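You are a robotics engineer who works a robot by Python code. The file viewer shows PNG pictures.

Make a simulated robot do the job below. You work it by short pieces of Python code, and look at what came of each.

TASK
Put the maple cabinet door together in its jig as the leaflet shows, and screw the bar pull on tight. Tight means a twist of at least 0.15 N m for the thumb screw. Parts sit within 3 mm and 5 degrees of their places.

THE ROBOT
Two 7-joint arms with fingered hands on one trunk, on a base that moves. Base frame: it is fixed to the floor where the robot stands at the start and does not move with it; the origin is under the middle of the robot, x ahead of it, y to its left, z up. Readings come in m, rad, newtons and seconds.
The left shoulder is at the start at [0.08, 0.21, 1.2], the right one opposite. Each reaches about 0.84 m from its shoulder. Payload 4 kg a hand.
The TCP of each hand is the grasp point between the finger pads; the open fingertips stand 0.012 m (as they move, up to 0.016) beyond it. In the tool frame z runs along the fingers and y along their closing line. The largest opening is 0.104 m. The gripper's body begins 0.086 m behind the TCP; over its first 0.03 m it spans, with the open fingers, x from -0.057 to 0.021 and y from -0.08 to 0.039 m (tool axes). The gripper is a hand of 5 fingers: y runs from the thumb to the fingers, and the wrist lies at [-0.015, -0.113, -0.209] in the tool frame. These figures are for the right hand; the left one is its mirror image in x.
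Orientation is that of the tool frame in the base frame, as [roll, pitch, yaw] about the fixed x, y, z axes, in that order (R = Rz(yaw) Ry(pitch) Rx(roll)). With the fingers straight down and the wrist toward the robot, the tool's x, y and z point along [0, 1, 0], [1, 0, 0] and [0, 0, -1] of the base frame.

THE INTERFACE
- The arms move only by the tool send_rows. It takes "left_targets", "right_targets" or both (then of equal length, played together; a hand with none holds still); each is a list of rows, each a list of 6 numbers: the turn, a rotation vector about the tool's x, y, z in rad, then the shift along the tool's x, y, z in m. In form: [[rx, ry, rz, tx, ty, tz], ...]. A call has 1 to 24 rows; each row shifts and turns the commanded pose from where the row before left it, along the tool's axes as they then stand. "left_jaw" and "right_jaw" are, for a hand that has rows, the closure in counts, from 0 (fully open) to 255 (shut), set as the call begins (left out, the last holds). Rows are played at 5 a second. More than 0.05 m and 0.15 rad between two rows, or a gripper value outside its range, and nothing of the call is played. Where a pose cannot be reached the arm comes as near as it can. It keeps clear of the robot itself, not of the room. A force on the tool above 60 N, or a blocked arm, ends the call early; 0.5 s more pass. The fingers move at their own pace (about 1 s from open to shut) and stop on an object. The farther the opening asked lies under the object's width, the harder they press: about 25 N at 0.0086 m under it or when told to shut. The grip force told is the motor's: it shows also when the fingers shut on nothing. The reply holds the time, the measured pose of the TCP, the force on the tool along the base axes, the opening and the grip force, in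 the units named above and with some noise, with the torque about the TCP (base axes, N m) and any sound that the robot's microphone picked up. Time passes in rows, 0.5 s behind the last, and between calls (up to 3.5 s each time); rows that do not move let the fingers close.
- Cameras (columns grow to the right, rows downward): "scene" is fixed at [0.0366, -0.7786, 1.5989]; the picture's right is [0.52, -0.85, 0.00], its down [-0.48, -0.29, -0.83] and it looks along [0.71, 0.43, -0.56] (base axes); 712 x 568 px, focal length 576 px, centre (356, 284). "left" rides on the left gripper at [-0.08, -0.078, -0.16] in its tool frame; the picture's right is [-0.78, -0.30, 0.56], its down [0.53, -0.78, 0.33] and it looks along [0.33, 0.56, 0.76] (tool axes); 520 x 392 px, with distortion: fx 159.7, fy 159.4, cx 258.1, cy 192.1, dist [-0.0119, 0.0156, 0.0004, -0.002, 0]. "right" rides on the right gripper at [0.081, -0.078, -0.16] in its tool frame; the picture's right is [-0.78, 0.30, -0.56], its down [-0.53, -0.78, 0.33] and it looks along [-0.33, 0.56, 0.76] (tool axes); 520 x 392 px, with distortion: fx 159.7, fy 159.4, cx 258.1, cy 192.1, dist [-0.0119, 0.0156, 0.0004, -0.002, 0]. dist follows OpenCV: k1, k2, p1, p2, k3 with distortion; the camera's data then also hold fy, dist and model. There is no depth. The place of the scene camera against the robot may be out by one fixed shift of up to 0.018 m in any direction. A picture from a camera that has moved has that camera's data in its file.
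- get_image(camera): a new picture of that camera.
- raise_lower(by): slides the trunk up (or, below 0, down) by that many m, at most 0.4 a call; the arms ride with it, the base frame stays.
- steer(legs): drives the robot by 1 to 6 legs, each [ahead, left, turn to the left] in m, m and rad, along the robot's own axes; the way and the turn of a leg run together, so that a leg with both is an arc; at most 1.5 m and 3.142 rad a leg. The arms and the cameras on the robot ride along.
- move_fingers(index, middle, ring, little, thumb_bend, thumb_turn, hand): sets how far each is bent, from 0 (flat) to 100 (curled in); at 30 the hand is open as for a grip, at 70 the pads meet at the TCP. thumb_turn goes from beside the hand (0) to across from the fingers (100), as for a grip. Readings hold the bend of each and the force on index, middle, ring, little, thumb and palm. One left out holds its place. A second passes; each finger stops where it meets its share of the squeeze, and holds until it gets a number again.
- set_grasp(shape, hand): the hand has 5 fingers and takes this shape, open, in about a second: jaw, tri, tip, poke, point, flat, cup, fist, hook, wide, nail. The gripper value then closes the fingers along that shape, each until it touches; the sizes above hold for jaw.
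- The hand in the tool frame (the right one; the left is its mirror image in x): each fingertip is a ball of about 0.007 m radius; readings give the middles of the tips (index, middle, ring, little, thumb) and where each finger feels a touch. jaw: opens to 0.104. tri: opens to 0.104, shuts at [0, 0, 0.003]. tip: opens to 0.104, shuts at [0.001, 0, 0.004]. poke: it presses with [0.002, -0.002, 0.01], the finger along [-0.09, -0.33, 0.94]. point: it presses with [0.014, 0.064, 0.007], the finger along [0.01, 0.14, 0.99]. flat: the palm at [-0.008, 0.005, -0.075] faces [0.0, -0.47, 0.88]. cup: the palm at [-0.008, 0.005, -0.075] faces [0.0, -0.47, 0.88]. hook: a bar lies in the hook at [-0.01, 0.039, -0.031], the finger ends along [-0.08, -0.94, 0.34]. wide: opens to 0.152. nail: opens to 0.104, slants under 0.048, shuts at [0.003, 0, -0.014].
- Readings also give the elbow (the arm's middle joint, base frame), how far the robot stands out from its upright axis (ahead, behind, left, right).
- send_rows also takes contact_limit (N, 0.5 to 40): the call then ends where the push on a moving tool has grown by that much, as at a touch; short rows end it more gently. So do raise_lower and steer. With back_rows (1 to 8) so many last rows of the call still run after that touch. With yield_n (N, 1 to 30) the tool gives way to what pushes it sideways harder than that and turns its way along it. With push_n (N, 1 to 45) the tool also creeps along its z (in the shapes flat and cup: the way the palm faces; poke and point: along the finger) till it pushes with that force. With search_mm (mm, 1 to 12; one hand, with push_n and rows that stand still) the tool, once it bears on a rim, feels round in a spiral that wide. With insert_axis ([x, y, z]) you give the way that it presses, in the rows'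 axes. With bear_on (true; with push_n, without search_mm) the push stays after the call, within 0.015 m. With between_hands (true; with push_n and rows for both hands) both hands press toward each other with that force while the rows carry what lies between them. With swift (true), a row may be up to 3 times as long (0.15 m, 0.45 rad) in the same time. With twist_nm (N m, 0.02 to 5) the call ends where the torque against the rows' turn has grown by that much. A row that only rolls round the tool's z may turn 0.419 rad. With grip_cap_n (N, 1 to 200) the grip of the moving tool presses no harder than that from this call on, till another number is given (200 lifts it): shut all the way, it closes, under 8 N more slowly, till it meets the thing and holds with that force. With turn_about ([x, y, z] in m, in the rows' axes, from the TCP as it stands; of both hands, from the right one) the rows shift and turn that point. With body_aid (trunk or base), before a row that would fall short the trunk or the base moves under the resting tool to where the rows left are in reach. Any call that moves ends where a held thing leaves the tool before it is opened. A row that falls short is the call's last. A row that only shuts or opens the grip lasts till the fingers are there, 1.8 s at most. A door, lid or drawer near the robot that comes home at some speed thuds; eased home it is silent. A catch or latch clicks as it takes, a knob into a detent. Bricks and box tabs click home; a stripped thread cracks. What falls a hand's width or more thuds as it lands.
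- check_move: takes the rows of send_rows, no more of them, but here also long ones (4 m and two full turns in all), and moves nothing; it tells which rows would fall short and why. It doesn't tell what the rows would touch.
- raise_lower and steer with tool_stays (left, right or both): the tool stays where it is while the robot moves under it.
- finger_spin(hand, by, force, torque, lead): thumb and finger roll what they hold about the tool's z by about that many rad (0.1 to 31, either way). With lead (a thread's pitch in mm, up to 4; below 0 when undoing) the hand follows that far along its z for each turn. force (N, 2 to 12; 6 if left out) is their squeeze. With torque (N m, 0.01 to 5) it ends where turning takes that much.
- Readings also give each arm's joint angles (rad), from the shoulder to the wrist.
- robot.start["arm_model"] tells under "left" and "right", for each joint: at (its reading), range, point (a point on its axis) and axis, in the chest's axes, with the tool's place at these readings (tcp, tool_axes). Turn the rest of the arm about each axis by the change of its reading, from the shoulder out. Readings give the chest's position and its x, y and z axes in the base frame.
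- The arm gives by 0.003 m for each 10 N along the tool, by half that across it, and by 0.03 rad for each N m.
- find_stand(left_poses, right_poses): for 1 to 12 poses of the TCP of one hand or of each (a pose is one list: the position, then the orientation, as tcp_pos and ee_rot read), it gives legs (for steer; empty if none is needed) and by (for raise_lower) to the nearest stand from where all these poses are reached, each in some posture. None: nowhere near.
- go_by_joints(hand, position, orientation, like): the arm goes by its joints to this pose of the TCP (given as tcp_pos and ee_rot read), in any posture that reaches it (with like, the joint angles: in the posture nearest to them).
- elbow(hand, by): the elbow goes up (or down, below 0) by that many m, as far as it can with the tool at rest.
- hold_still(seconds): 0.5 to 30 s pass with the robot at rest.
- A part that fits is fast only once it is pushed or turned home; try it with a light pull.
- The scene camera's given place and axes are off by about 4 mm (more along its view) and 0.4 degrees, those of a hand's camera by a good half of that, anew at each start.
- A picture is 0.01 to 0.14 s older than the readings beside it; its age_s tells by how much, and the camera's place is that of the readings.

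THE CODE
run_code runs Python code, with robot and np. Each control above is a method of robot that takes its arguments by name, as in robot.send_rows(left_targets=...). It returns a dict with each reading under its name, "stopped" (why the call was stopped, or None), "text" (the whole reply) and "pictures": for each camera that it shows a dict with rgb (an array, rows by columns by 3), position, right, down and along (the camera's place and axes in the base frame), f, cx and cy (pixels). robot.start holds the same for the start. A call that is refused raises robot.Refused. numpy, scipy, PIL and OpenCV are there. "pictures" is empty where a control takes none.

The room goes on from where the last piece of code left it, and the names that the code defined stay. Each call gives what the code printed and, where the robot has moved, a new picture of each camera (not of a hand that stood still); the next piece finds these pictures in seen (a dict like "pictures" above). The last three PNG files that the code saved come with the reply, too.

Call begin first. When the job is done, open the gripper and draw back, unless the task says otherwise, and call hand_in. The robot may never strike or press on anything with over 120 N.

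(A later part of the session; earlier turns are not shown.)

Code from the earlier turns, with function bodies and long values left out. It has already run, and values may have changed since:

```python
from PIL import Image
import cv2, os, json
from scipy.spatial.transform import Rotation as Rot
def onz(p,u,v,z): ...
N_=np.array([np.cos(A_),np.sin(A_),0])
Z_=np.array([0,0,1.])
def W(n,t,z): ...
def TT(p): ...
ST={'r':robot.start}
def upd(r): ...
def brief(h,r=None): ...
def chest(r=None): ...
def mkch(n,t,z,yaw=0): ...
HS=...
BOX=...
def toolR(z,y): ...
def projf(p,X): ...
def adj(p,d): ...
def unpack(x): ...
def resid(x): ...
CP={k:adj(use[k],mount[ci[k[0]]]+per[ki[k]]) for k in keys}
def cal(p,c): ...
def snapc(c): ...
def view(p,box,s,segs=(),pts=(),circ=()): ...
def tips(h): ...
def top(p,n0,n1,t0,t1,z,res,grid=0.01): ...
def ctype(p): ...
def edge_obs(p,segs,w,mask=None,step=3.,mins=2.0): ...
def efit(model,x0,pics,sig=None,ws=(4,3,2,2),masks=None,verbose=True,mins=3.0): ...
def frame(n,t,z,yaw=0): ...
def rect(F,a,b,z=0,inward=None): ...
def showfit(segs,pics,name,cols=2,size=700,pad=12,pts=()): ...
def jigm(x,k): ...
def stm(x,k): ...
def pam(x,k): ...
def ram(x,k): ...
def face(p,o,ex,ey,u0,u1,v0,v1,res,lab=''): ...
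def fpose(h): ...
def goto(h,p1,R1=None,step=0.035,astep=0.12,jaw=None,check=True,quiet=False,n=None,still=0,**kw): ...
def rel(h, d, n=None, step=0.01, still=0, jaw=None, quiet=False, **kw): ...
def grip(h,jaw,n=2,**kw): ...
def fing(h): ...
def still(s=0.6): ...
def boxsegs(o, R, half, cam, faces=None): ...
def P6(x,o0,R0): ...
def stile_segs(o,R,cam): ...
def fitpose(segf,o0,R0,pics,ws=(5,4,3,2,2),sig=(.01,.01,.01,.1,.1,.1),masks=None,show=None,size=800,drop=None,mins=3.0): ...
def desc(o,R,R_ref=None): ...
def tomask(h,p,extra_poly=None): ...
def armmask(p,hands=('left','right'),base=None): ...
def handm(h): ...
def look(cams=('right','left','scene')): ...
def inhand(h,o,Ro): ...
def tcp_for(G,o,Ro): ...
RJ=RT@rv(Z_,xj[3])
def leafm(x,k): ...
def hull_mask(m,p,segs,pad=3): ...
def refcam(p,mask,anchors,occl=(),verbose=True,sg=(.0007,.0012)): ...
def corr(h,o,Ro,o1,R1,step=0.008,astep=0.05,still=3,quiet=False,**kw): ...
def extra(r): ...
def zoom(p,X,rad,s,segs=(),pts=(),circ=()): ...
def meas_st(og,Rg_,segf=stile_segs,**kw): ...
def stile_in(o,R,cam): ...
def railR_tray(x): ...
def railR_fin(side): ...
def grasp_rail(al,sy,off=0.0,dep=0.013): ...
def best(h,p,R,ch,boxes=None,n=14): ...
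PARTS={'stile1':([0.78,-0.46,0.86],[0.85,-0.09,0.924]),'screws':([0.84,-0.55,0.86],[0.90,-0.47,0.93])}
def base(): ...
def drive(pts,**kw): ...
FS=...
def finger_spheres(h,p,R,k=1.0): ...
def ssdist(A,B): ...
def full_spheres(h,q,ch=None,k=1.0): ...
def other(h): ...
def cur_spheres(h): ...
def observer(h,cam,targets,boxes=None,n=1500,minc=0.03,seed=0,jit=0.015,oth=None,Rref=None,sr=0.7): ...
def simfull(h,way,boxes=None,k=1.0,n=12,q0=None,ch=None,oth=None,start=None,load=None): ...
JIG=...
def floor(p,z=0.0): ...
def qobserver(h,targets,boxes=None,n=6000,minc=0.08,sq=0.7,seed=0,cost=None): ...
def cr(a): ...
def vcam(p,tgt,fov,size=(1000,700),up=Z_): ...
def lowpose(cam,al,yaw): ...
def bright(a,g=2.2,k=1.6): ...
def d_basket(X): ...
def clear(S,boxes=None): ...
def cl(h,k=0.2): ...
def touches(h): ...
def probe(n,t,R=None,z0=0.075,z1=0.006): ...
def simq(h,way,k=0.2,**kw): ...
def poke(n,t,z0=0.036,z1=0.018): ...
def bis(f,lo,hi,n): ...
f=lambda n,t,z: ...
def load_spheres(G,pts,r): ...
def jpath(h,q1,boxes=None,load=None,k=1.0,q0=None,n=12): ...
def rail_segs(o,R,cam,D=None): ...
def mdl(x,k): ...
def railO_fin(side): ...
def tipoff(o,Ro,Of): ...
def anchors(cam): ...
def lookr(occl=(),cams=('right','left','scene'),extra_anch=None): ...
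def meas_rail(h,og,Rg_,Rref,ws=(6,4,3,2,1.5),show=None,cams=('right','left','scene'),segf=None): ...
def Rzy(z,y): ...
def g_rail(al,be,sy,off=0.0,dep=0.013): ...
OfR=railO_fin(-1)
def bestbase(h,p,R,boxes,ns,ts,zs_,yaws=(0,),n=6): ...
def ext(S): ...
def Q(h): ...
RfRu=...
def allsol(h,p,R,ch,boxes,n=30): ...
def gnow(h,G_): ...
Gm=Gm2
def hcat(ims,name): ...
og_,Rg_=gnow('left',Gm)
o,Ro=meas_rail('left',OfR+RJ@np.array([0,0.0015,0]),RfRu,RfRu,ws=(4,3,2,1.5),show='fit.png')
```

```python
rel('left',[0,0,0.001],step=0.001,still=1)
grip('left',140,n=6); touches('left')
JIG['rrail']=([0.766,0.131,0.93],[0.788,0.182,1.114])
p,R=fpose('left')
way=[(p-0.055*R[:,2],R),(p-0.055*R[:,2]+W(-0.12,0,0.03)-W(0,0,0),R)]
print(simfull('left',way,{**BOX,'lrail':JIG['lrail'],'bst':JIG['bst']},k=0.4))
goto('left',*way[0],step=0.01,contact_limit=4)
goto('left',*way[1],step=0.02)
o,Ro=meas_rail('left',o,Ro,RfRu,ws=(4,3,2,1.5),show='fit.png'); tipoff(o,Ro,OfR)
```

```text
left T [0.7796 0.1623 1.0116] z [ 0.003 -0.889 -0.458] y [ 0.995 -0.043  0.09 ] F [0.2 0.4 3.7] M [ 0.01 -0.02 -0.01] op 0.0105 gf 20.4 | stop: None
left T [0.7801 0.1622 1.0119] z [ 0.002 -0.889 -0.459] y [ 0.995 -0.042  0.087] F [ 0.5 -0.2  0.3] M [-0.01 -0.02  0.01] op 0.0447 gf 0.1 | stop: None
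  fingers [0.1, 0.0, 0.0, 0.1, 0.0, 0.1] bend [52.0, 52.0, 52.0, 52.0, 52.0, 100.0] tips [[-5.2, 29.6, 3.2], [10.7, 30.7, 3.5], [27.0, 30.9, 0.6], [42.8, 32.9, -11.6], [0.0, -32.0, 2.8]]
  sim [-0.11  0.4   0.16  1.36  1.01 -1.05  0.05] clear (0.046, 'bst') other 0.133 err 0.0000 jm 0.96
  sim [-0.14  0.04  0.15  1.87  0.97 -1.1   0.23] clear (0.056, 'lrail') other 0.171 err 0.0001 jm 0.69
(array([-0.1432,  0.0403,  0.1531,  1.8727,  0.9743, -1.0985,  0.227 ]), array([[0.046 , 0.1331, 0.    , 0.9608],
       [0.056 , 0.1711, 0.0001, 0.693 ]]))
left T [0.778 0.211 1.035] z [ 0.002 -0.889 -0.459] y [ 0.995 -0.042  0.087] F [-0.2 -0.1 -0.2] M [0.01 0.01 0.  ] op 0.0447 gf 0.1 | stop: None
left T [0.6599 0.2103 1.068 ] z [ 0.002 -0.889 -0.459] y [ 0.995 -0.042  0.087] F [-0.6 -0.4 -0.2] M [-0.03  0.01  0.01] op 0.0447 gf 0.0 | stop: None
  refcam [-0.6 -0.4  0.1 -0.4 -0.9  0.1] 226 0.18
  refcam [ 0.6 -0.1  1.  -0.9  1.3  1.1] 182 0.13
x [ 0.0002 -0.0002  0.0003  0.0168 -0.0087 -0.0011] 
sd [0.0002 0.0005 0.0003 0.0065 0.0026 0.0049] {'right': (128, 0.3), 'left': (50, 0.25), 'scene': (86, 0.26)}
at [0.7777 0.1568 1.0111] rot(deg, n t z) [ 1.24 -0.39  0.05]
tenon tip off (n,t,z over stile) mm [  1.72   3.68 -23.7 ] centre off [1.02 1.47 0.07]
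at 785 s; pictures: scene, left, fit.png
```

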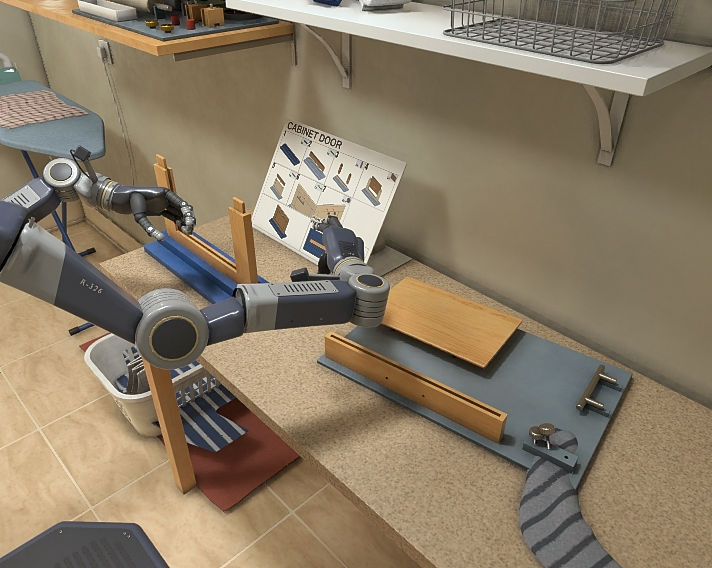

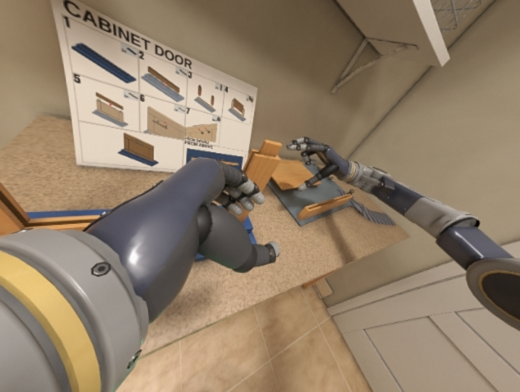

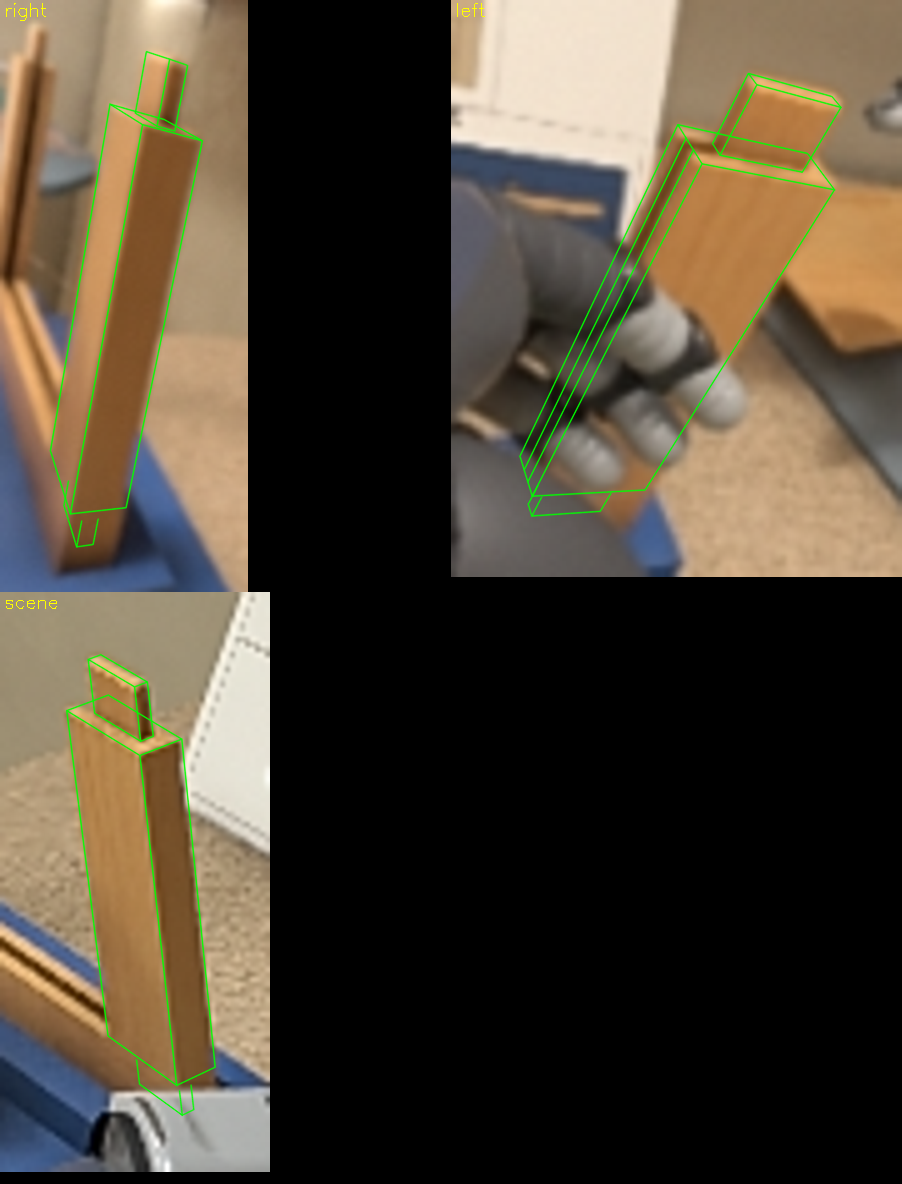

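```python
print(ST['r']['trunk travel left (down, up)'])
print([np.round(j['range'],2) for j in robot.start['arm_model']['left']['joints']] if 'joints' in robot.start['arm_model']['left'] else robot.start['arm_model']['left'].keys())
print(list(CP.keys()))
print(FS, HS)
Pc=W(1.0012,-0.1961,0.9)
for k_,p in CP.items():
    try:
        c=TT(p['position']); uv=projf(p,Pc)[0]
        if 0<uv[0]<520 and 0<uv[1]<392 and (Pc-p['position'])@p['along']>0: print(k_,np.round(c,2),np.round(uv))
    except Exception as e: print(k_,e)
```

```text
[-0.698, 0.142]
dict_keys(['at', 'range', 'point', 'axis', 'slides', 'tcp', 'tool_axes'])
['s0', 'l0', 'r0', 'l1', 'r1', 'l2', 'r2', 'lf0', 'lf1', 'lf2', 'lj0', 'lj1', 'lj2', 'lj3', 'lj4', 'lj5', 'lj6', 'rj0', 'rj1', 'rj2', 'rj3', 'rj4', 'rj5', 'rj6', 'rj8', 'r3', 'rp0', 'lp0', 'rp1', 'rp2', 'fl0', 'fl1', 'fl2', 'fl3', 'fl4', 'fl5', 'fl6', 'b0', 'b1', 'b2', 'b3', 'fl7', 'fl8', 'b4', 'b5', 'b6', 'lr1', 'rr1']
[[ 0.006  0.059  0.003  0.011]
 [-0.028  0.06   0.     0.011]
 [-0.043  0.057 -0.019  0.011]
 [ 0.    -0.06   0.002  0.011]
 [ 0.    -0.055 -0.03   0.014]
 [ 0.    -0.045 -0.06   0.018]
 [ 0.004  0.055 -0.03   0.014]
 [-0.035  0.052 -0.04   0.014]
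 [ 0.     0.04  -0.052  0.016]
 [-0.035  0.035 -0.06   0.016]] [[-0.015 -0.113 -0.209  0.056]
 [-0.015 -0.071 -0.153  0.042]
 [-0.015 -0.05  -0.125  0.04 ]
 [-0.018 -0.025 -0.098  0.038]
 [-0.002  0.012 -0.075  0.024]
 [-0.035  0.012 -0.075  0.024]
 [ 0.081 -0.078 -0.16   0.022]
 [ 0.088 -0.088 -0.174  0.026]
 [ 0.05  -0.08  -0.165  0.015]]
s0 [ 0.23 -0.74  1.61] [441. 317.]
l0 [0.47 0.06 1.33] [402.  46.]
r0 [ 0.37 -0.47  1.32] [232.  84.]
l1 [ 0.61 -0.02  1.33] [341. 109.]
r1 [ 0.37 -0.5   1.32] [177.  44.]
l2 [0.68 0.19 1.27] [477.  19.]
r2 [ 0.67 -0.22  1.28] [215. 142.]
lj2 [0.7  0.28 1.13] [318.   8.]
lj3 [0.76 0.24 1.15] [262.  83.]
lj4 [0.77 0.08 1.14] [467.   6.]
lj6 [0.71 0.21 1.16] [433.  82.]
rj0 [0.8  0.1  1.16] [315. 227.]
rj1 [0.74 0.06 1.15] [333. 313.]
rj2 [0.77 0.01 1.16] [256. 146.]
rj3 [ 0.8  -0.12  1.16] [245. 178.]
rj4 [ 0.73 -0.28  1.16] [258. 159.]
rj5 [ 0.8  -0.32  1.16] [148. 110.]
rj8 [ 0.72 -0.48  1.12] [25. 38.]
r3 [ 0.71 -0.48  1.15] [41. 64.]
rp0 [ 0.9  -0.55  1.1 ] [256. 130.]
lp0 [ 0.7  -0.04  1.25] [350. 112.]
rp1 [ 0.9  -0.55  1.04] [277. 125.]
rp2 [ 0.9  -0.55  1.01] [290. 121.]
fl1 [0.46 0.8  1.15] [189.  78.]
fl2 [0.62 0.28 1.26] [328. 211.]
fl5 [ 0.45 -0.13  1.26] [336. 284.]
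b3 [0.19 1.11 0.38] [108.  83.]
fl7 [0.16 0.58 1.23] [430. 232.]
rr1 [ 0.78 -0.63  1.19] [124. 229.]
at 785 s; pictures: none, as the robot has not moved
```

```python
print(robot.start['arm_model']['left']['range'])
ps=snapc('scene')
a=view(ps,(345,260,545,385),6)
b=view(CP['rr1'],(20,180,230,320),5.4)
Image.fromarray(bright(a)).save('a.png'); Image.fromarray(bright(b)).save('b.png')
```

```text
[[-1.8675, 1.8675], [-1.15192, 2.16421], [-2.56563, 2.56563], [0.03491, 2.56563], [-2.86234, 2.86234], [-2.00713, 2.00713], [-3.00197, 3.00197]]
at 785 s; pictures: a.png, b.png
```

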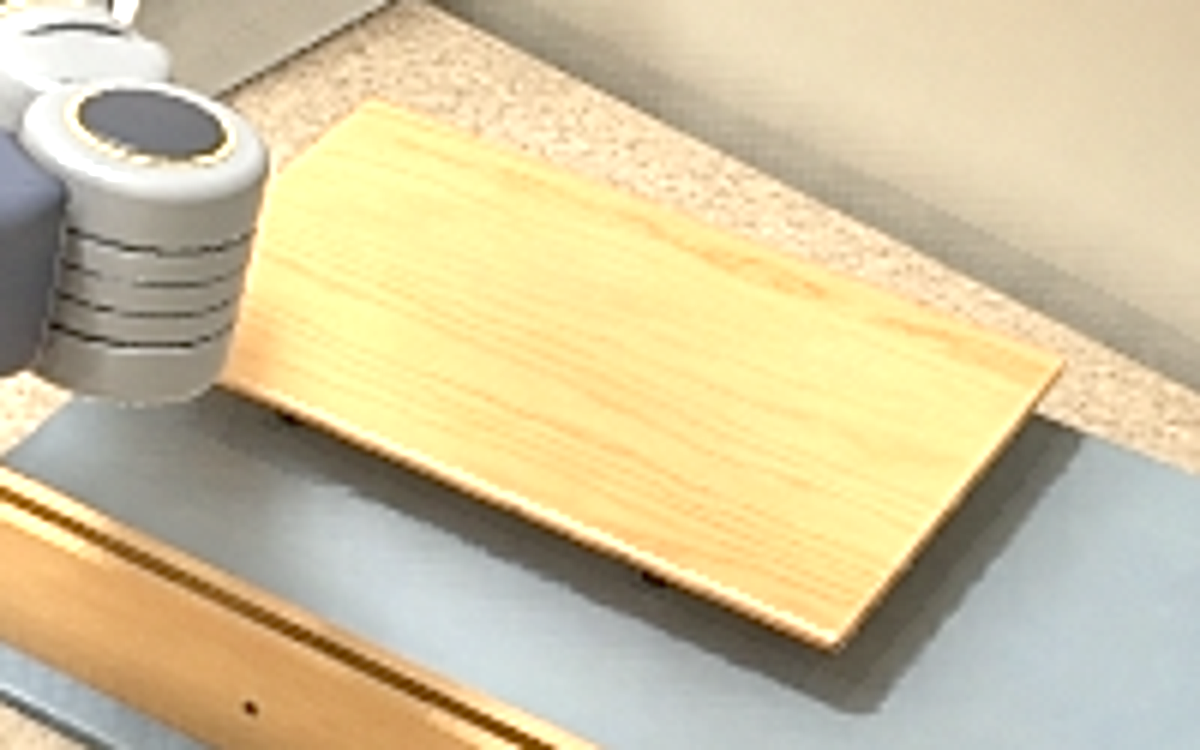

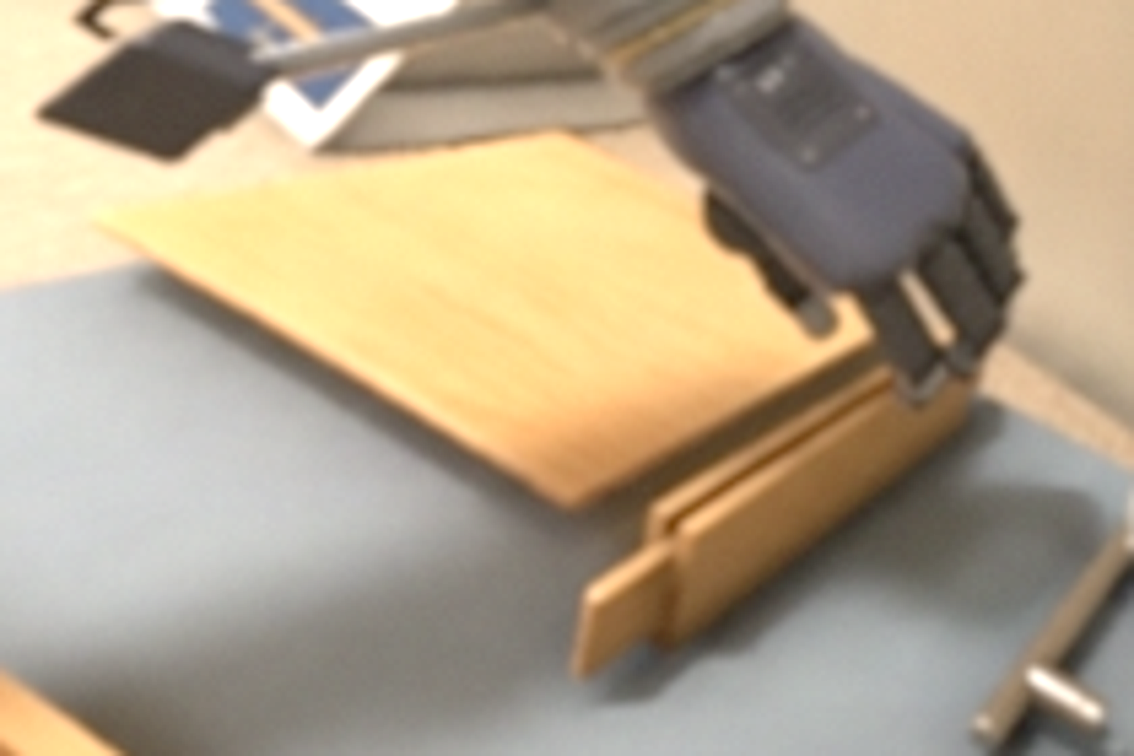

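```python
yp=0.1757
nP=W(np.cos(yp),np.sin(yp),0)-W(0,0,0); tP=np.cross(Z_,nP)
PC=W(1.0012,-0.1961,0.8974)
def Rpan(th): return Rzy(nP*np.cos(th)-Z_*np.sin(th), -nP*np.sin(th)-Z_*np.cos(th))
LEAF={'leaf':([0.985,0.03,0.86],[1.19,0.455,1.0]),'leaf2':([1.05,0.03,0.86],[1.19,0.455,1.14]),'brL':([1.0,0.28,1.22],[1.2,0.30,1.4]),'brR':([1.0,-0.375,1.22],[1.2,-0.355,1.4])}
BX={**BOX,**LEAF,'stile1':PARTS['stile1']}
pk=PC-nP*0.06
for h in ('left','right'):
    for th in (1.05,0.6):
        pz=pk+(Z_*0.07 if th<1 else 0)
        a=bestbase(h,pz,Rpan(th),{k:v for k,v in BX.items() if k!='table'},[0.3,0.44],[-0.45,-0.3,-0.15,0.0,0.15],[1.25,1.42],n=8)
        print(h,th,a[:4])
for h in ('left','right'):
  for sy in (1,-1):
    for zz in (1.25,1.08):
        a=bestbase(h,W(0.777,0.311,zz),toolR([0,0,-1],[sy,0,0]),{**BOX,**LEAF},[0.15,0.3],[-0.1,0.1,0.3,0.5,0.7],[1.3,1.46],n=8)
        print(h,sy,zz,a[:3])
```

```text
left 1.05 [(0.4, 0.44, -0.3, 1.25, 0, 0.4, (0.032, 'stile1')), (0.29, 0.44, -0.15, 1.42, 0, 0.29, (0.032, 'stile1')), (0.26, 0.44, -0.45, 1.25, 0, 0.26, (0.032, 'stile1')), (0.24, 0.3, -0.3, 1.25, 0, 0.24, (0.032, 'stile1'))]
left 0.6 [(0.37, 0.3, -0.15, 1.25, 0, 0.37, (0.056, 'stile1')), (0.35, 0.44, -0.15, 1.25, 0, 0.35, (0.056, 'stile1')), (0.33, 0.3, -0.3, 1.42, 0, 0.33, (0.056, 'stile1')), (0.32, 0.44, -0.45, 1.42, 0, 0.32, (0.056, 'stile1'))]
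right 1.05 [(0.4, 0.44, 0.0, 1.25, 0, 0.59, (0.027, 'stile1')), (0.4, 0.44, 0.15, 1.25, 0, 0.49, (0.027, 'stile1')), (0.37, 0.44, -0.15, 1.25, 0, 0.37, (0.027, 'stile1')), (0.33, 0.44, 0.15, 1.42, 0, 0.33, (0.027, 'stile1'))]
right 0.6 [(0.47, 0.44, -0.45, 1.25, 0, 0.47, (0.054, 'stile1')), (0.43, 0.3, 0.15, 1.42, 0, 0.43, (0.054, 'stile1')), (0.43, 0.44, 0.15, 1.25, 0, 0.43, (0.054, 'stile1')), (0.41, 0.3, 0.0, 1.42, 0, 0.41, (0.054, 'stile1'))]
left 1 1.25 [(0.54, 0.15, 0.3, 1.46, 0, 0.54, (0.107, 'woodshelf')), (0.46, 0.15, 0.1, 1.3, 0, 0.46, (0.107, 'woodshelf')), (0.46, 0.3, 0.3, 1.46, 0, 0.46, (0.09, 'woodshelf'))]
left 1 1.08 [(0.92, 0.15, -0.1, 1.46, 0, 0.92, (0.15, 'woodshelf')), (0.58, 0.15, 0.3, 1.3, 0, 0.58, (0.15, 'woodshelf')), (0.5, 0.3, -0.1, 1.46, 0, 0.5, (0.15, 'woodshelf'))]
left -1 1.25 [(0.13, 0.3, 0.3, 1.46, 0, 0.13, (0.024, 'wshelf')), (0.12, 0.3, -0.1, 1.46, 0, 0.12, (0.024, 'wshelf')), (0.1, 0.3, 0.1, 1.46, 0, 0.1, (0.024, 'wshelf'))]
left -1 1.08 [(0.19, 0.3, -0.1, 1.46, 0, 0.19, (0.054, 'brL')), (0.19, 0.3, 0.1, 1.3, 0, 0.19, (0.054, 'brL')), (0.18, 0.3, 0.1, 1.46, 0, 0.18, (0.054, 'brL'))]
right 1 1.25 [(0.57, 0.15, 0.3, 1.46, 0, 0.57, (0.117, 'woodshelf')), (0.48, 0.3, 0.7, 1.46, 0, 0.48, (0.085, 'woodshelf')), (0.41, 0.3, 0.3, 1.46, 0, 0.41, (0.117, 'woodshelf'))]
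right 1 1.08 [(0.96, 0.15, 0.7, 1.46, 0, 0.96, (0.123, 'woodshelf')), (0.61, 0.15, 0.3, 1.3, 0, 0.61, (0.123, 'woodshelf')), (0.55, 0.3, 0.7, 1.46, 0, 0.55, (0.123, 'woodshelf'))]
right -1 1.25 [(0.18, 0.3, 0.7, 1.46, 0, 0.18, (0.022, 'woodshelf')), (0.13, 0.3, 0.5, 1.46, 0, 0.13, (0.024, 'wshelf')), (0.12, 0.3, 0.3, 1.46, 0, 0.12, (0.024, 'wshelf'))]
right -1 1.08 [(0.2, 0.3, 0.5, 1.46, 0, 0.2, (0.057, 'brL')), (0.19, 0.3, 0.7, 1.46, 0, 0.19, (0.027, 'woodshelf')), (0.13, 0.3, 0.3, 1.3, 0, 0.13, (0.057, 'brL'))]
at 785 s; pictures: none, as the robot has not moved
```

```python
def Rpan(th): return Rzy(-nP*np.cos(th)-Z_*np.sin(th), nP*np.sin(th)-Z_*np.cos(th))
pk=PC+nP*0.075
print(TT(pk))
for th in (1.05,0.9):
    a=bestbase('left',pk,Rpan(th),{k:v for k,v in BX.items() if k!='table'},[0.4,0.43,0.46],[-0.45,-0.38,-0.3],[1.2,1.3,1.4],n=8)
    print(th,a[:5])
print(ST['r']['stands out'])
rel('right',[-0.08,-0.05,0.06],step=0.03)
drive([(0.15,0.1),(0.15,-0.15)])
```

```text
[ 1.075  -0.183   0.8974]
1.05 [(0.58, 0.46, -0.3, 1.2, 0, 0.58, (0.049, 'wall')), (0.56, 0.46, -0.38, 1.2, 0, 0.56, (0.049, 'wall')), (0.55, 0.46, -0.45, 1.2, 0, 0.55, (0.049, 'wall')), (0.48, 0.46, -0.3, 1.3, 0, 0.48, (0.049, 'wall')), (0.47, 0.46, -0.38, 1.3, 0, 0.47, (0.049, 'wall'))]
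0.9 [(0.37, 0.46, -0.38, 1.2, 0, 0.37, (0.026, 'wall')), (0.31, 0.46, -0.45, 1.2, 0, 0.31, (0.026, 'wall')), (0.31, 0.46, -0.3, 1.2, 0, 0.31, (0.026, 'wall')), (0.03, 0.46, -0.38, 1.3, 0, 0.03, (0.027, 'wall'))]
[0.694, 0.27, 0.282, 0.468]
right T [ 0.7582 -0.056   1.0906] z [ 0.172  0.749 -0.639] y [0.544 0.469 0.696] F [-0.1 -0.5 -0.3] M [-0.    0.01  0.01] op 0.102 gf 0.0 | stop: None
base [ 0.1507 -0.1506 -0.003 ] z 1.3238 None
   left [ 0.61   -0.1373  1.0678] clear (0.188, 'table') elbow [0.22 0.06 1.02]
   right [ 0.7071 -0.4063  1.0906] clear (0.204, 'rwall') elbow [ 0.35 -0.49  1.09]
at 790 s; pictures: scene, right, left
```

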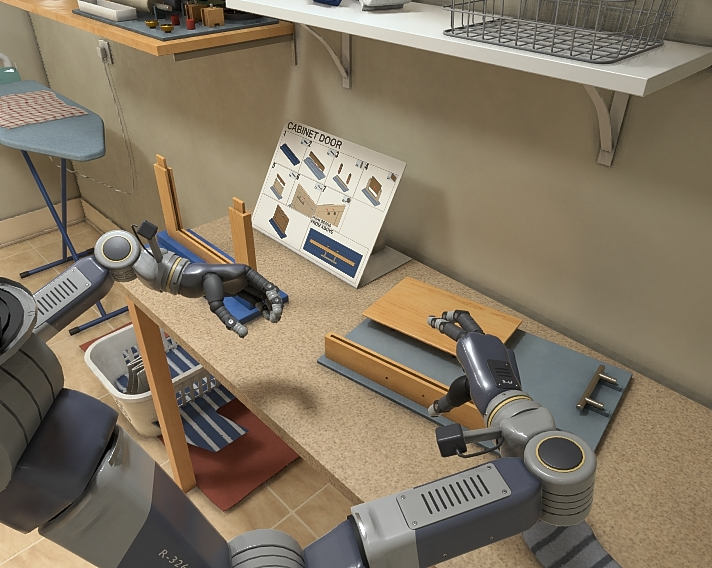

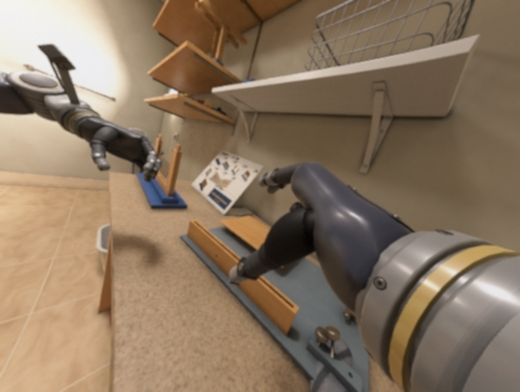

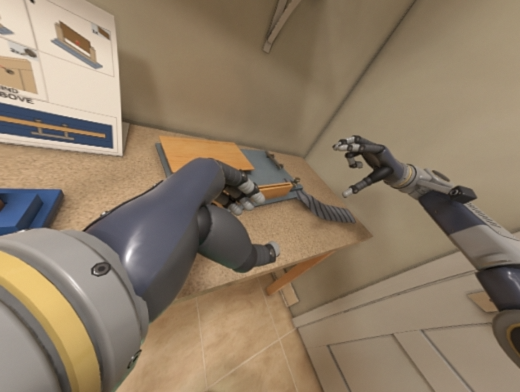

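```python
def prof(h,pic,x0,name,res=0.0002):
    p,R=fpose(h)
    ys=np.arange(-0.09,0.09,res); zs_=np.arange(-0.13,0.03,res)
    Y,Zz=np.meshgrid(ys,zs_)
    X=p+np.c_[np.full(Y.size,x0),Y.ravel(),Zz.ravel()]@R.T
    uv=projf(pic,X).astype(np.float32).reshape(*Y.shape,2)
    im=cv2.remap(pic['rgb'],uv[...,0],uv[...,1],cv2.INTER_CUBIC); im=bright(im,1.6,1.3).copy()
    for y in np.arange(-0.08,0.09,0.02):
        u=int((y+0.09)/res); cv2.line(im,(u,0),(u,im.shape[0]),(0,255,0) if abs(y)<1e-6 else (90,200,90),1); cv2.putText(im,'%d'%round(y*1000),(u+2,14),0,0.5,(255,0,0),1)
    for z in np.arange(-0.12,0.03,0.02):
        v=int((z+0.13)/res); cv2.line(im,(0,v),(im.shape[1],v),(90,200,90),1); cv2.putText(im,'%d'%round(z*1000),(2,v-2),0,0.5,(255,0,0),1)
    for t_ in np.array(ST['r'][h+'_fingertips'])[[0,4]]:
        cv2.circle(im,(int((t_[1]+0.09)/res),int((t_[2]+0.13)/res)),int(0.007/res),(255,0,255),1)
    print('view dir in tool',np.round(R.T@(p-pic['position'])/np.linalg.norm(p-pic['position']),2),np.linalg.norm(p-pic['position']))
    Image.fromarray(im).save(name)
cs=snapc('scene')['position']
p,R=fpose('left'); p1=W(0.58,-0.25,1.25)
d=(p1-cs)/np.linalg.norm(p1-cs)
z=R[:,2]-d*(R[:,2]@d); z/=np.linalg.norm(z); R1=np.c_[d,np.cross(z,d),z]
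print(np.degrees(Rot.from_matrix(R1@R.T).magnitude()))
print(simfull('left',[(p1,R1)],{**BOX,**JIG,**PARTS},k=0.5))
prof('left',snapc('scene'),-0.004,'a.png')
```

```text
35.04003107848682
  sim [-0.42  0.57 -0.14  2.13  0.27 -1.4   0.52] clear (0.182, 'stile1') other 0.178 err 0.0000 jm 0.43
(array([-0.4191,  0.5671, -0.1397,  2.1258,  0.2651, -1.4028,  0.5177]), array([[0.182 , 0.1783, 0.    , 0.4303]]))
view dir in tool [ 0.89  0.34 -0.32] 0.897113972036685
at 790 s; pictures: a.png
```

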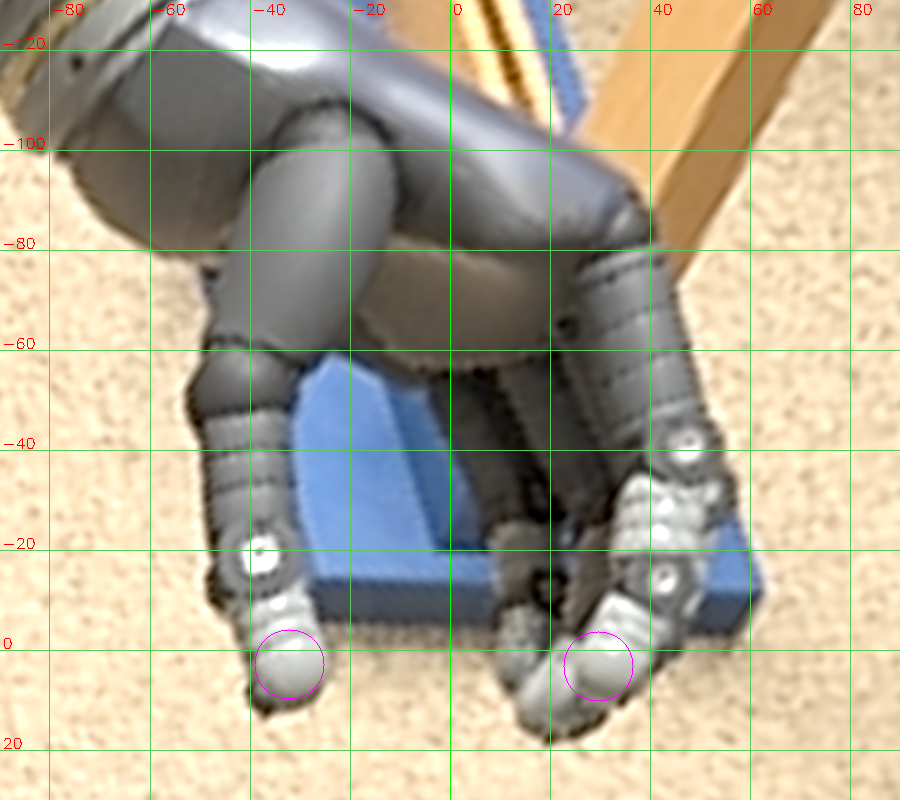

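```python
r=upd(robot.move_fingers(hand='left',index=68,middle=68,ring=68,little=68,thumb_bend=35,thumb_turn=100))
tips('left')
ps=snapc('scene'); prof('left',ps,-0.004,'a.png')
for k_ in ('rp1','lr1','r2'):
    pass
def trayuv(p,u,v,z):
    X=onz(p,u,v,z); d=X-PC; return np.round([d@nP,d@tP],4)
s0=CP['s0']
print('tray far edge pts',trayuv(ps,345+1045/6,260+415/6,0.874),trayuv(ps,631,374,0.874))
print('batten ends',trayuv(ps,345+290/6,260+423/6,0.874),trayuv(ps,345+655/6,260+583/6,0.874))
print('panel corners',[trayuv(ps,345+u/6,260+v/6,0.9004) for u,v in ((372,100),(1062,362),(833,640))])
```

```text
view dir in tool [ 0.88  0.34 -0.32] 0.8977732156497622
tray far edge pts [ 0.0905 -0.1337] [ 0.0881 -0.3543]
batten ends [-0.0661  0.0711] [-0.0652 -0.0674]
panel corners [array([0.0851, 0.1342]), array([ 0.087 , -0.1367]), array([-0.0846, -0.1352])]
at 791 s; pictures: scene, left, a.png
```

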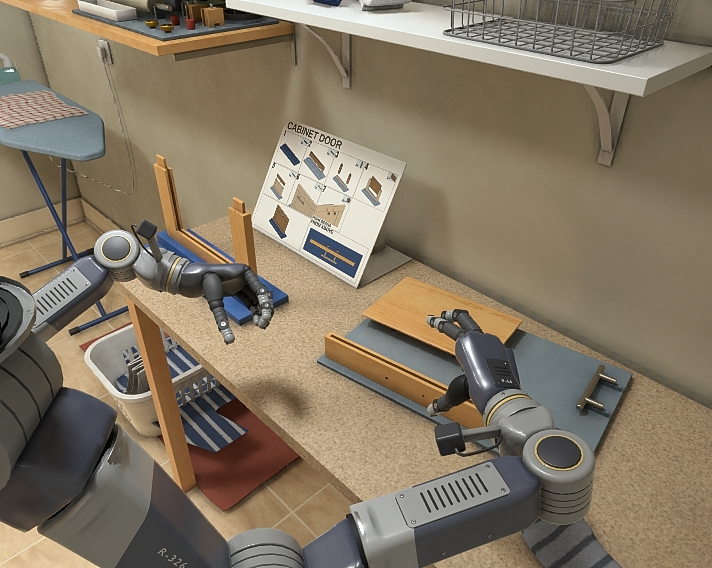

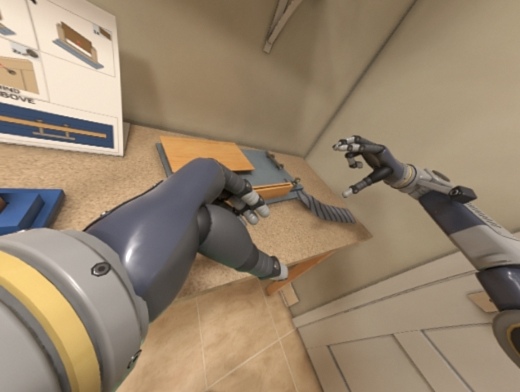

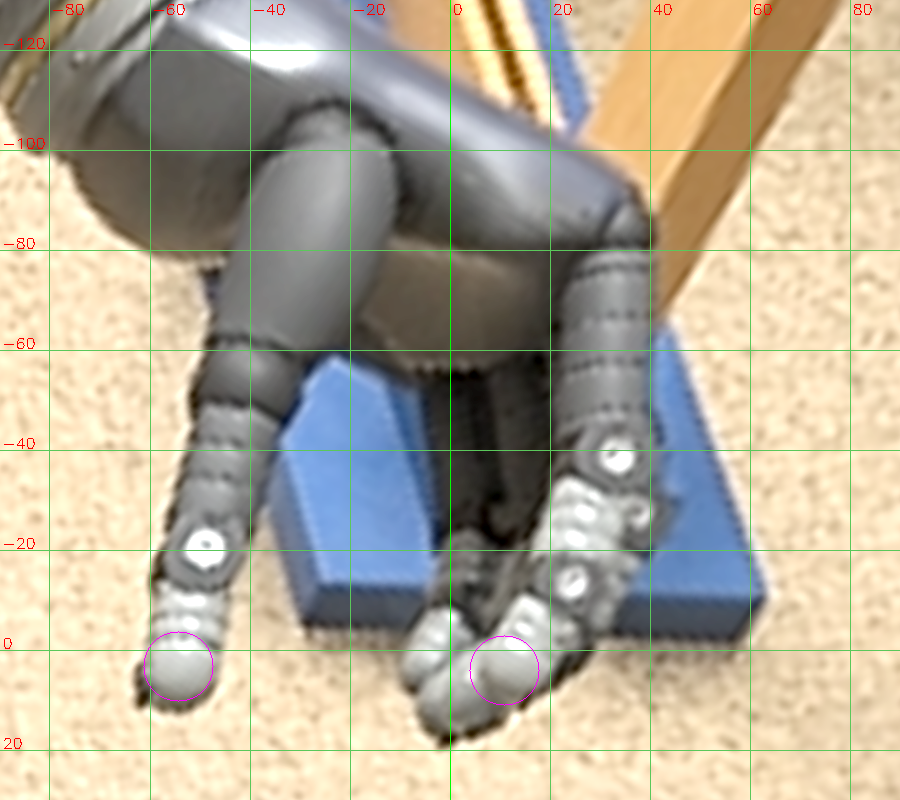

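```python
ims=[]
for b_ in (76,84):
    r=upd(robot.move_fingers(hand='left',index=b_,middle=b_,ring=b_,little=b_))
    print(np.round(np.array(r['left_fingertips'])*1000,1).tolist())
    prof('left',snapc('scene'),-0.004,f'p{b_}.png')
```

```text
[[-4.5, -6.0, -4.8], [10.0, -4.3, -5.7], [26.0, -5.4, -11.3], [36.9, -1.8, -20.0], [-0.1, -54.2, 3.3]]
view dir in tool [ 0.88  0.34 -0.32] 0.8978005135765994
[[-5.1, -13.5, -15.8], [9.6, -13.1, -21.1], [25.2, -15.0, -25.7], [35.1, -12.7, -31.7], [-0.1, -54.2, 3.3]]
view dir in tool [ 0.88  0.34 -0.32] 0.8978005135765994
at 793 s; pictures: scene, left, p76.png, p84.png
```

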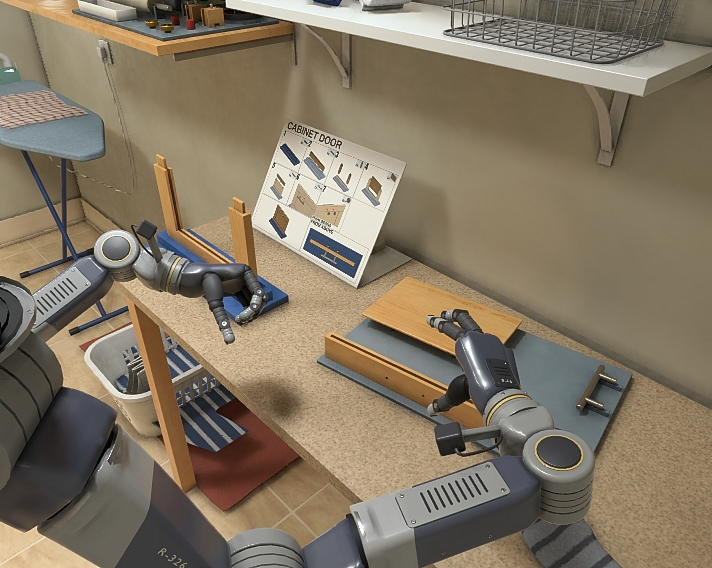

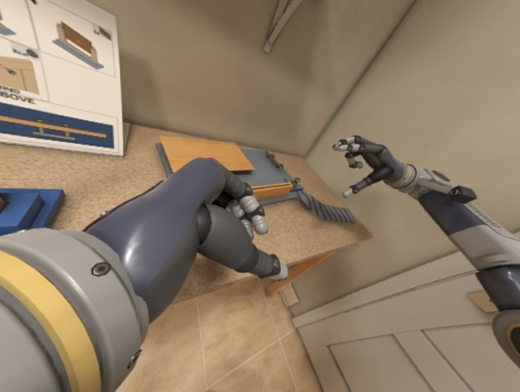

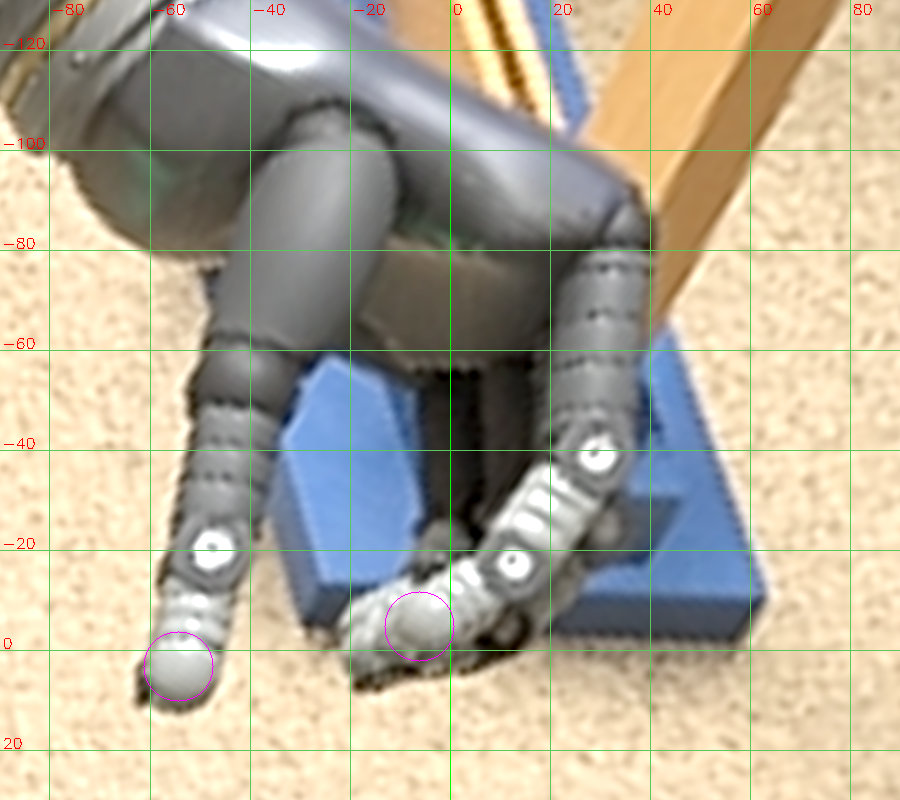

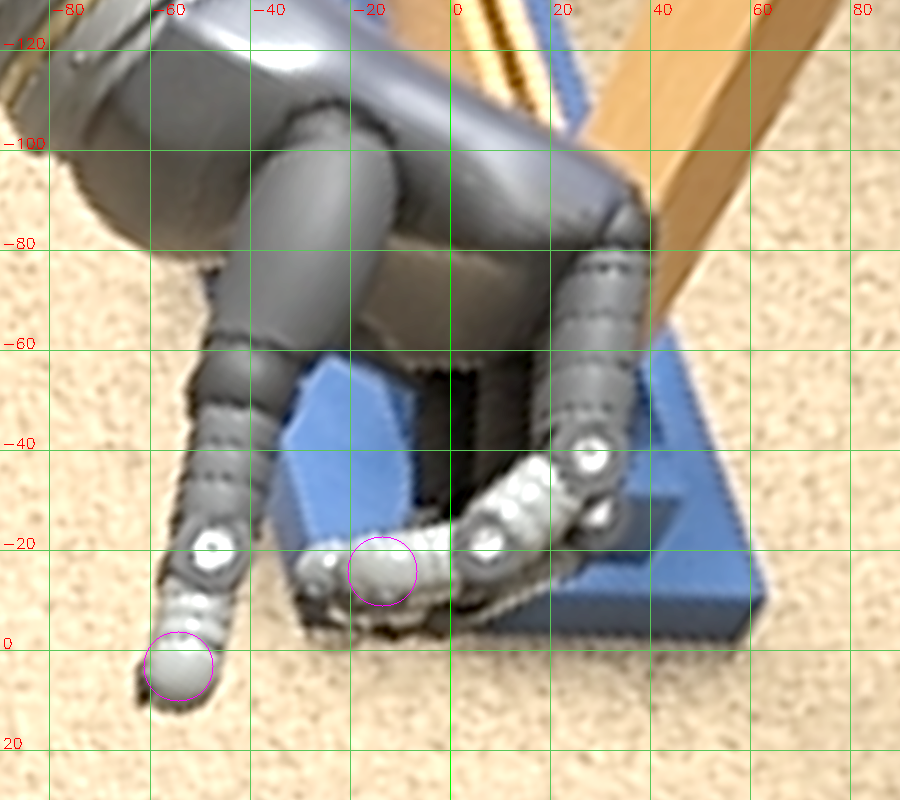

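```python
r=upd(robot.move_fingers(hand='left',index=71,middle=70,ring=69,little=55,thumb_bend=30))
TH=1.0
def hts(th):
    t_=np.array(ST['r']['left_fingertips'])
    return np.round(np.c_[t_[:,0],t_[:,1]*np.sin(th)-t_[:,2]*np.cos(th),-t_[:,1]*np.cos(th)-t_[:,2]*np.sin(th)]*1000,1)
print(hts(TH))
pk0=PC+nP*0.095-tP*0.003; pk0[2]=0.890
BXp={k:v for k,v in BX.items() if k!='table'}
a=bestbase('left',pk0,Rpan(TH),BXp,[0.45],[-0.38,-0.32],[1.22,1.27,1.32],yaws=(0,-0.15,-0.3),n=8)
for x in a: print(x)
```

```text
[[ -4.7  -1.6   5.8]
 [ 10.2   3.3   2.2]
 [ 25.2   5.2   4.9]
 [ 40.2  22.7   4.6]
 [  0.4 -51.1  29.7]]
(0.39, 0.45, -0.38, 1.22, -0.15, 0.54, (0.026, 'wall'))
(0.39, 0.45, -0.38, 1.27, -0.15, 0.48, (0.026, 'wall'))
(0.39, 0.45, -0.38, 1.32, -0.3, 0.59, (0.026, 'wall'))
(0.39, 0.45, -0.32, 1.22, -0.15, 0.57, (0.026, 'wall'))
(0.39, 0.45, -0.32, 1.27, -0.15, 0.47, (0.026, 'wall'))
(0.31, 0.45, -0.38, 1.32, -0.15, 0.31, (0.026, 'wall'))
(0.3, 0.45, -0.32, 1.22, -0.3, 0.3, (0.026, 'wall'))
(0.29, 0.45, -0.32, 1.32, -0.15, 0.29, (0.026, 'wall'))
(0.27, 0.45, -0.38, 1.27, -0.3, 0.27, (0.026, 'wall'))
(0.23, 0.45, -0.38, 1.22, 0, 0.23, (0.026, 'wall'))
(0.22, 0.45, -0.38, 1.22, -0.3, 0.22, (0.026, 'wall'))
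(0.22, 0.45, -0.32, 1.27, -0.3, 0.22, (0.026, 'wall'))
(0.22, 0.45, -0.32, 1.32, -0.3, 0.22, (0.026, 'wall'))
(0.18, 0.45, -0.32, 1.22, 0, 0.18, (0.026, 'wall'))
(0.03, 0.45, -0.38, 1.27, 0, 0.03, (0.027, 'wall'))
at 795 s; pictures: scene, left
```

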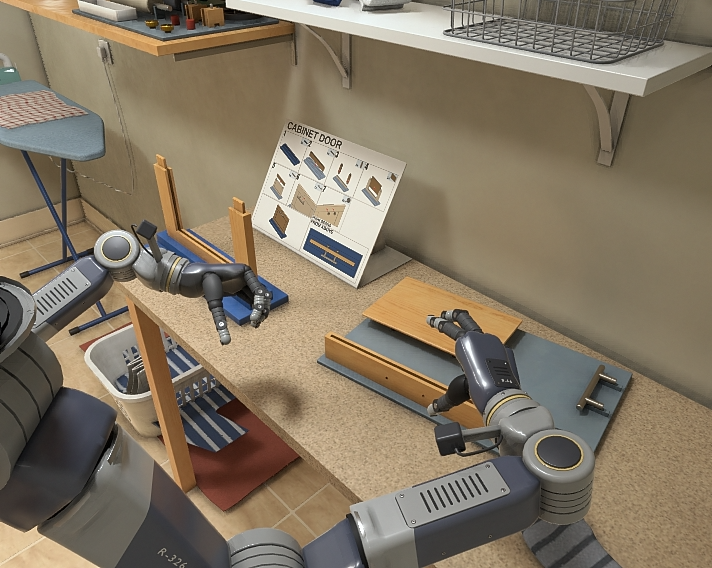

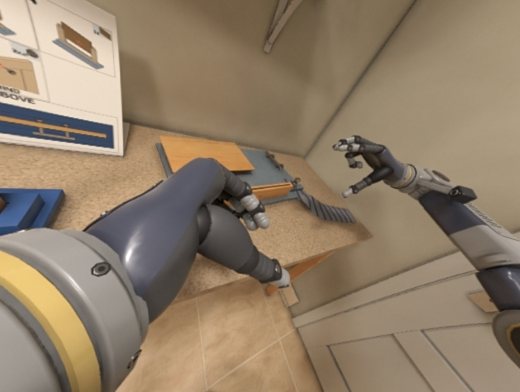

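```python
r=still(1.0)
print(r['left_bend'],np.round(np.array(r['left_fingertips'])*1000,1).tolist())
print(hts(TH))
prof('left',snapc('scene'),-0.004,'a.png')
```

```text
[71.0, 70.0, 69.0, 55.0, 34.0, 98.0] [[-6.4, 3.9, 3.6], [10.1, 6.9, 4.5], [26.6, 8.9, 0.2], [41.1, 29.5, -12.1], [0.4, -59.0, 2.6]]
[[ -6.4   1.3  -5.1]
 [ 10.1   3.4  -7.5]
 [ 26.6   7.4  -5. ]
 [ 41.1  31.4  -5.8]
 [  0.4 -51.1  29.7]]
view dir in tool [ 0.88  0.34 -0.32] 0.8978005135765994
at 796 s; pictures: scene, left, a.png
```

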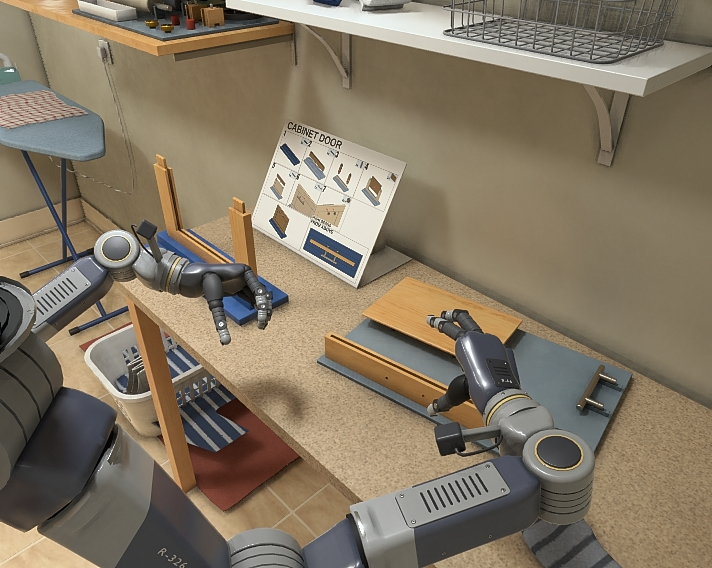

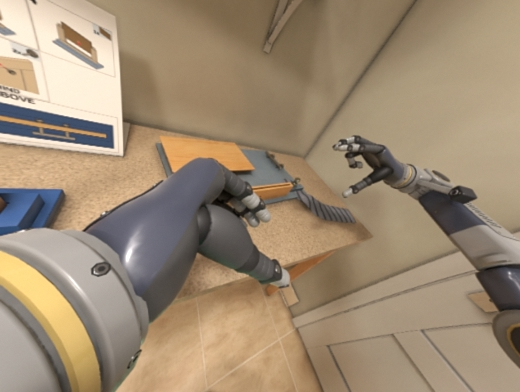

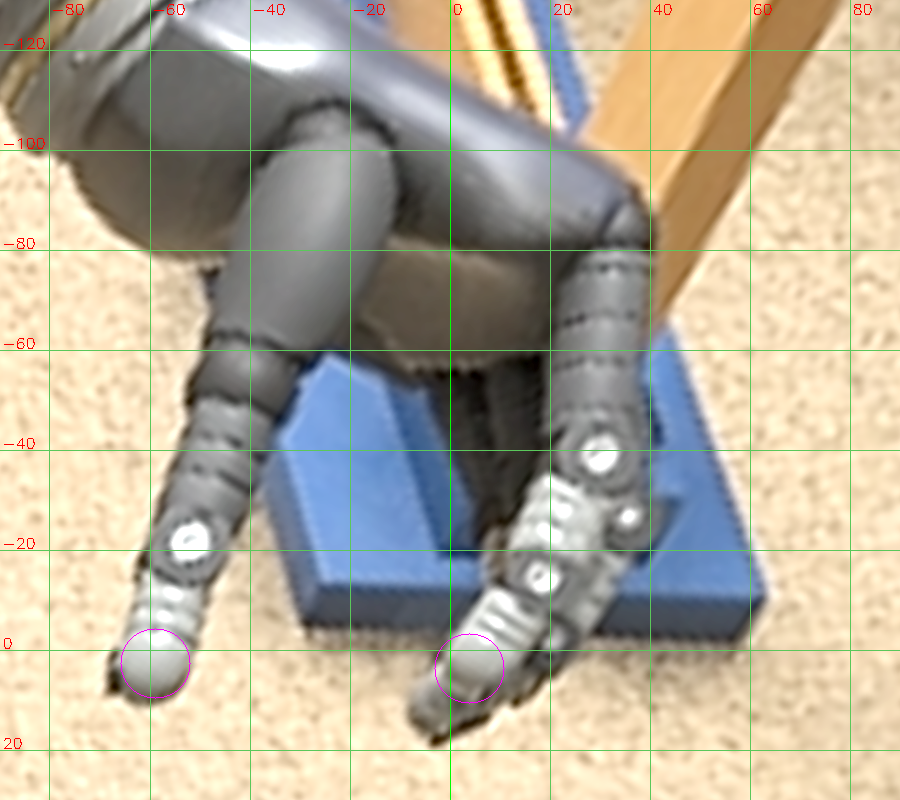

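```python
r=upd(robot.move_fingers(hand='left',middle=71)); r=still(0.6); print(hts(TH))
b=base()
goto('right',W(b[0]+0.55,b[1]-0.11,1.16),toolR([0.417,0.645,-0.641],[0.672,0.256,0.695]))
def relto(p,R,bs,bz):
    # pose (p,R) wanted at stand bs=(n,t,yaw), chest z bz -> same pose relative to the present stand
    b=base(); cz=chest()[0][2]
    Rz=Rot.from_rotvec([0,0,b[2]-bs[2]]).as_matrix()
    return W(b[0],b[1],cz)+Rz@(p-W(bs[0],bs[1],bz)), Rz@R
ST_P=(0.45,-0.36,-0.17); BZ=1.28
pre=pk0+Z_*0.10-N_*0.08
p1,R1=relto(pre,Rpan(TH),ST_P,BZ); print(TT(p1))
mid=(W(0.62,-0.02,1.12),R1)
q,_=simfull('left',[mid,(p1,R1)],{**BOX,**JIG,**PARTS},k=0.6)
chP=mkch(ST_P[0],ST_P[1],BZ,ST_P[2])
SR=full_spheres('right',Q('right'),chP,1.0); print(ext(SR),clear(SR,{**BX,**PARTS}))
q2,_=simfull('left',[(pk0+Z_*0.05,Rpan(TH)),(pk0,Rpan(TH))],BXp,k=0.1,q0=q,ch=chP,oth=SR,start=(pre,Rpan(TH)))
```

```text
[[ -6.4   1.3  -5.1]
 [ 11.3   3.2  -4.6]
 [ 28.1   7.   -4.5]
 [ 41.1  31.4  -5.8]
 [ -0.6 -50.7  29.7]]
right T [ 0.6985 -0.2585  1.1586] z [ 0.415  0.643 -0.644] y [0.675 0.257 0.692] F [ 0.5 -0.4  0.5] M [-0.01  0.01  0.  ] op 0.102 gf 0.1 | stop: None
[0.677  0.121  1.0336]
  sim [ 0.49  1.24 -1.05  1.51  1.09 -2.    1.15] clear (0.128, 'rrail') other 0.122 err 0.0002 jm 0.00
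  sim [ 0.72  1.16 -1.15  1.21  0.98 -1.73  0.68] clear (0.015, 'rrail') other 0.155 err 0.0000 jm 0.02
(array([ 0.449, -0.759,  0.93 ]), array([ 1.04 , -0.53 ,  1.279])) (0.07, 'table')
  sim [ 0.46  1.23 -1.12  0.64  0.98 -1.48  0.46] clear (0.023, 'wall') other 0.243 err 0.0002 jm 0.30
  sim [ 0.42  1.17 -1.14  0.53  0.97 -1.37  0.42] clear (0.011, 'table') other 0.264 err 0.0000 jm 0.50
at 799 s; pictures: scene, right
```

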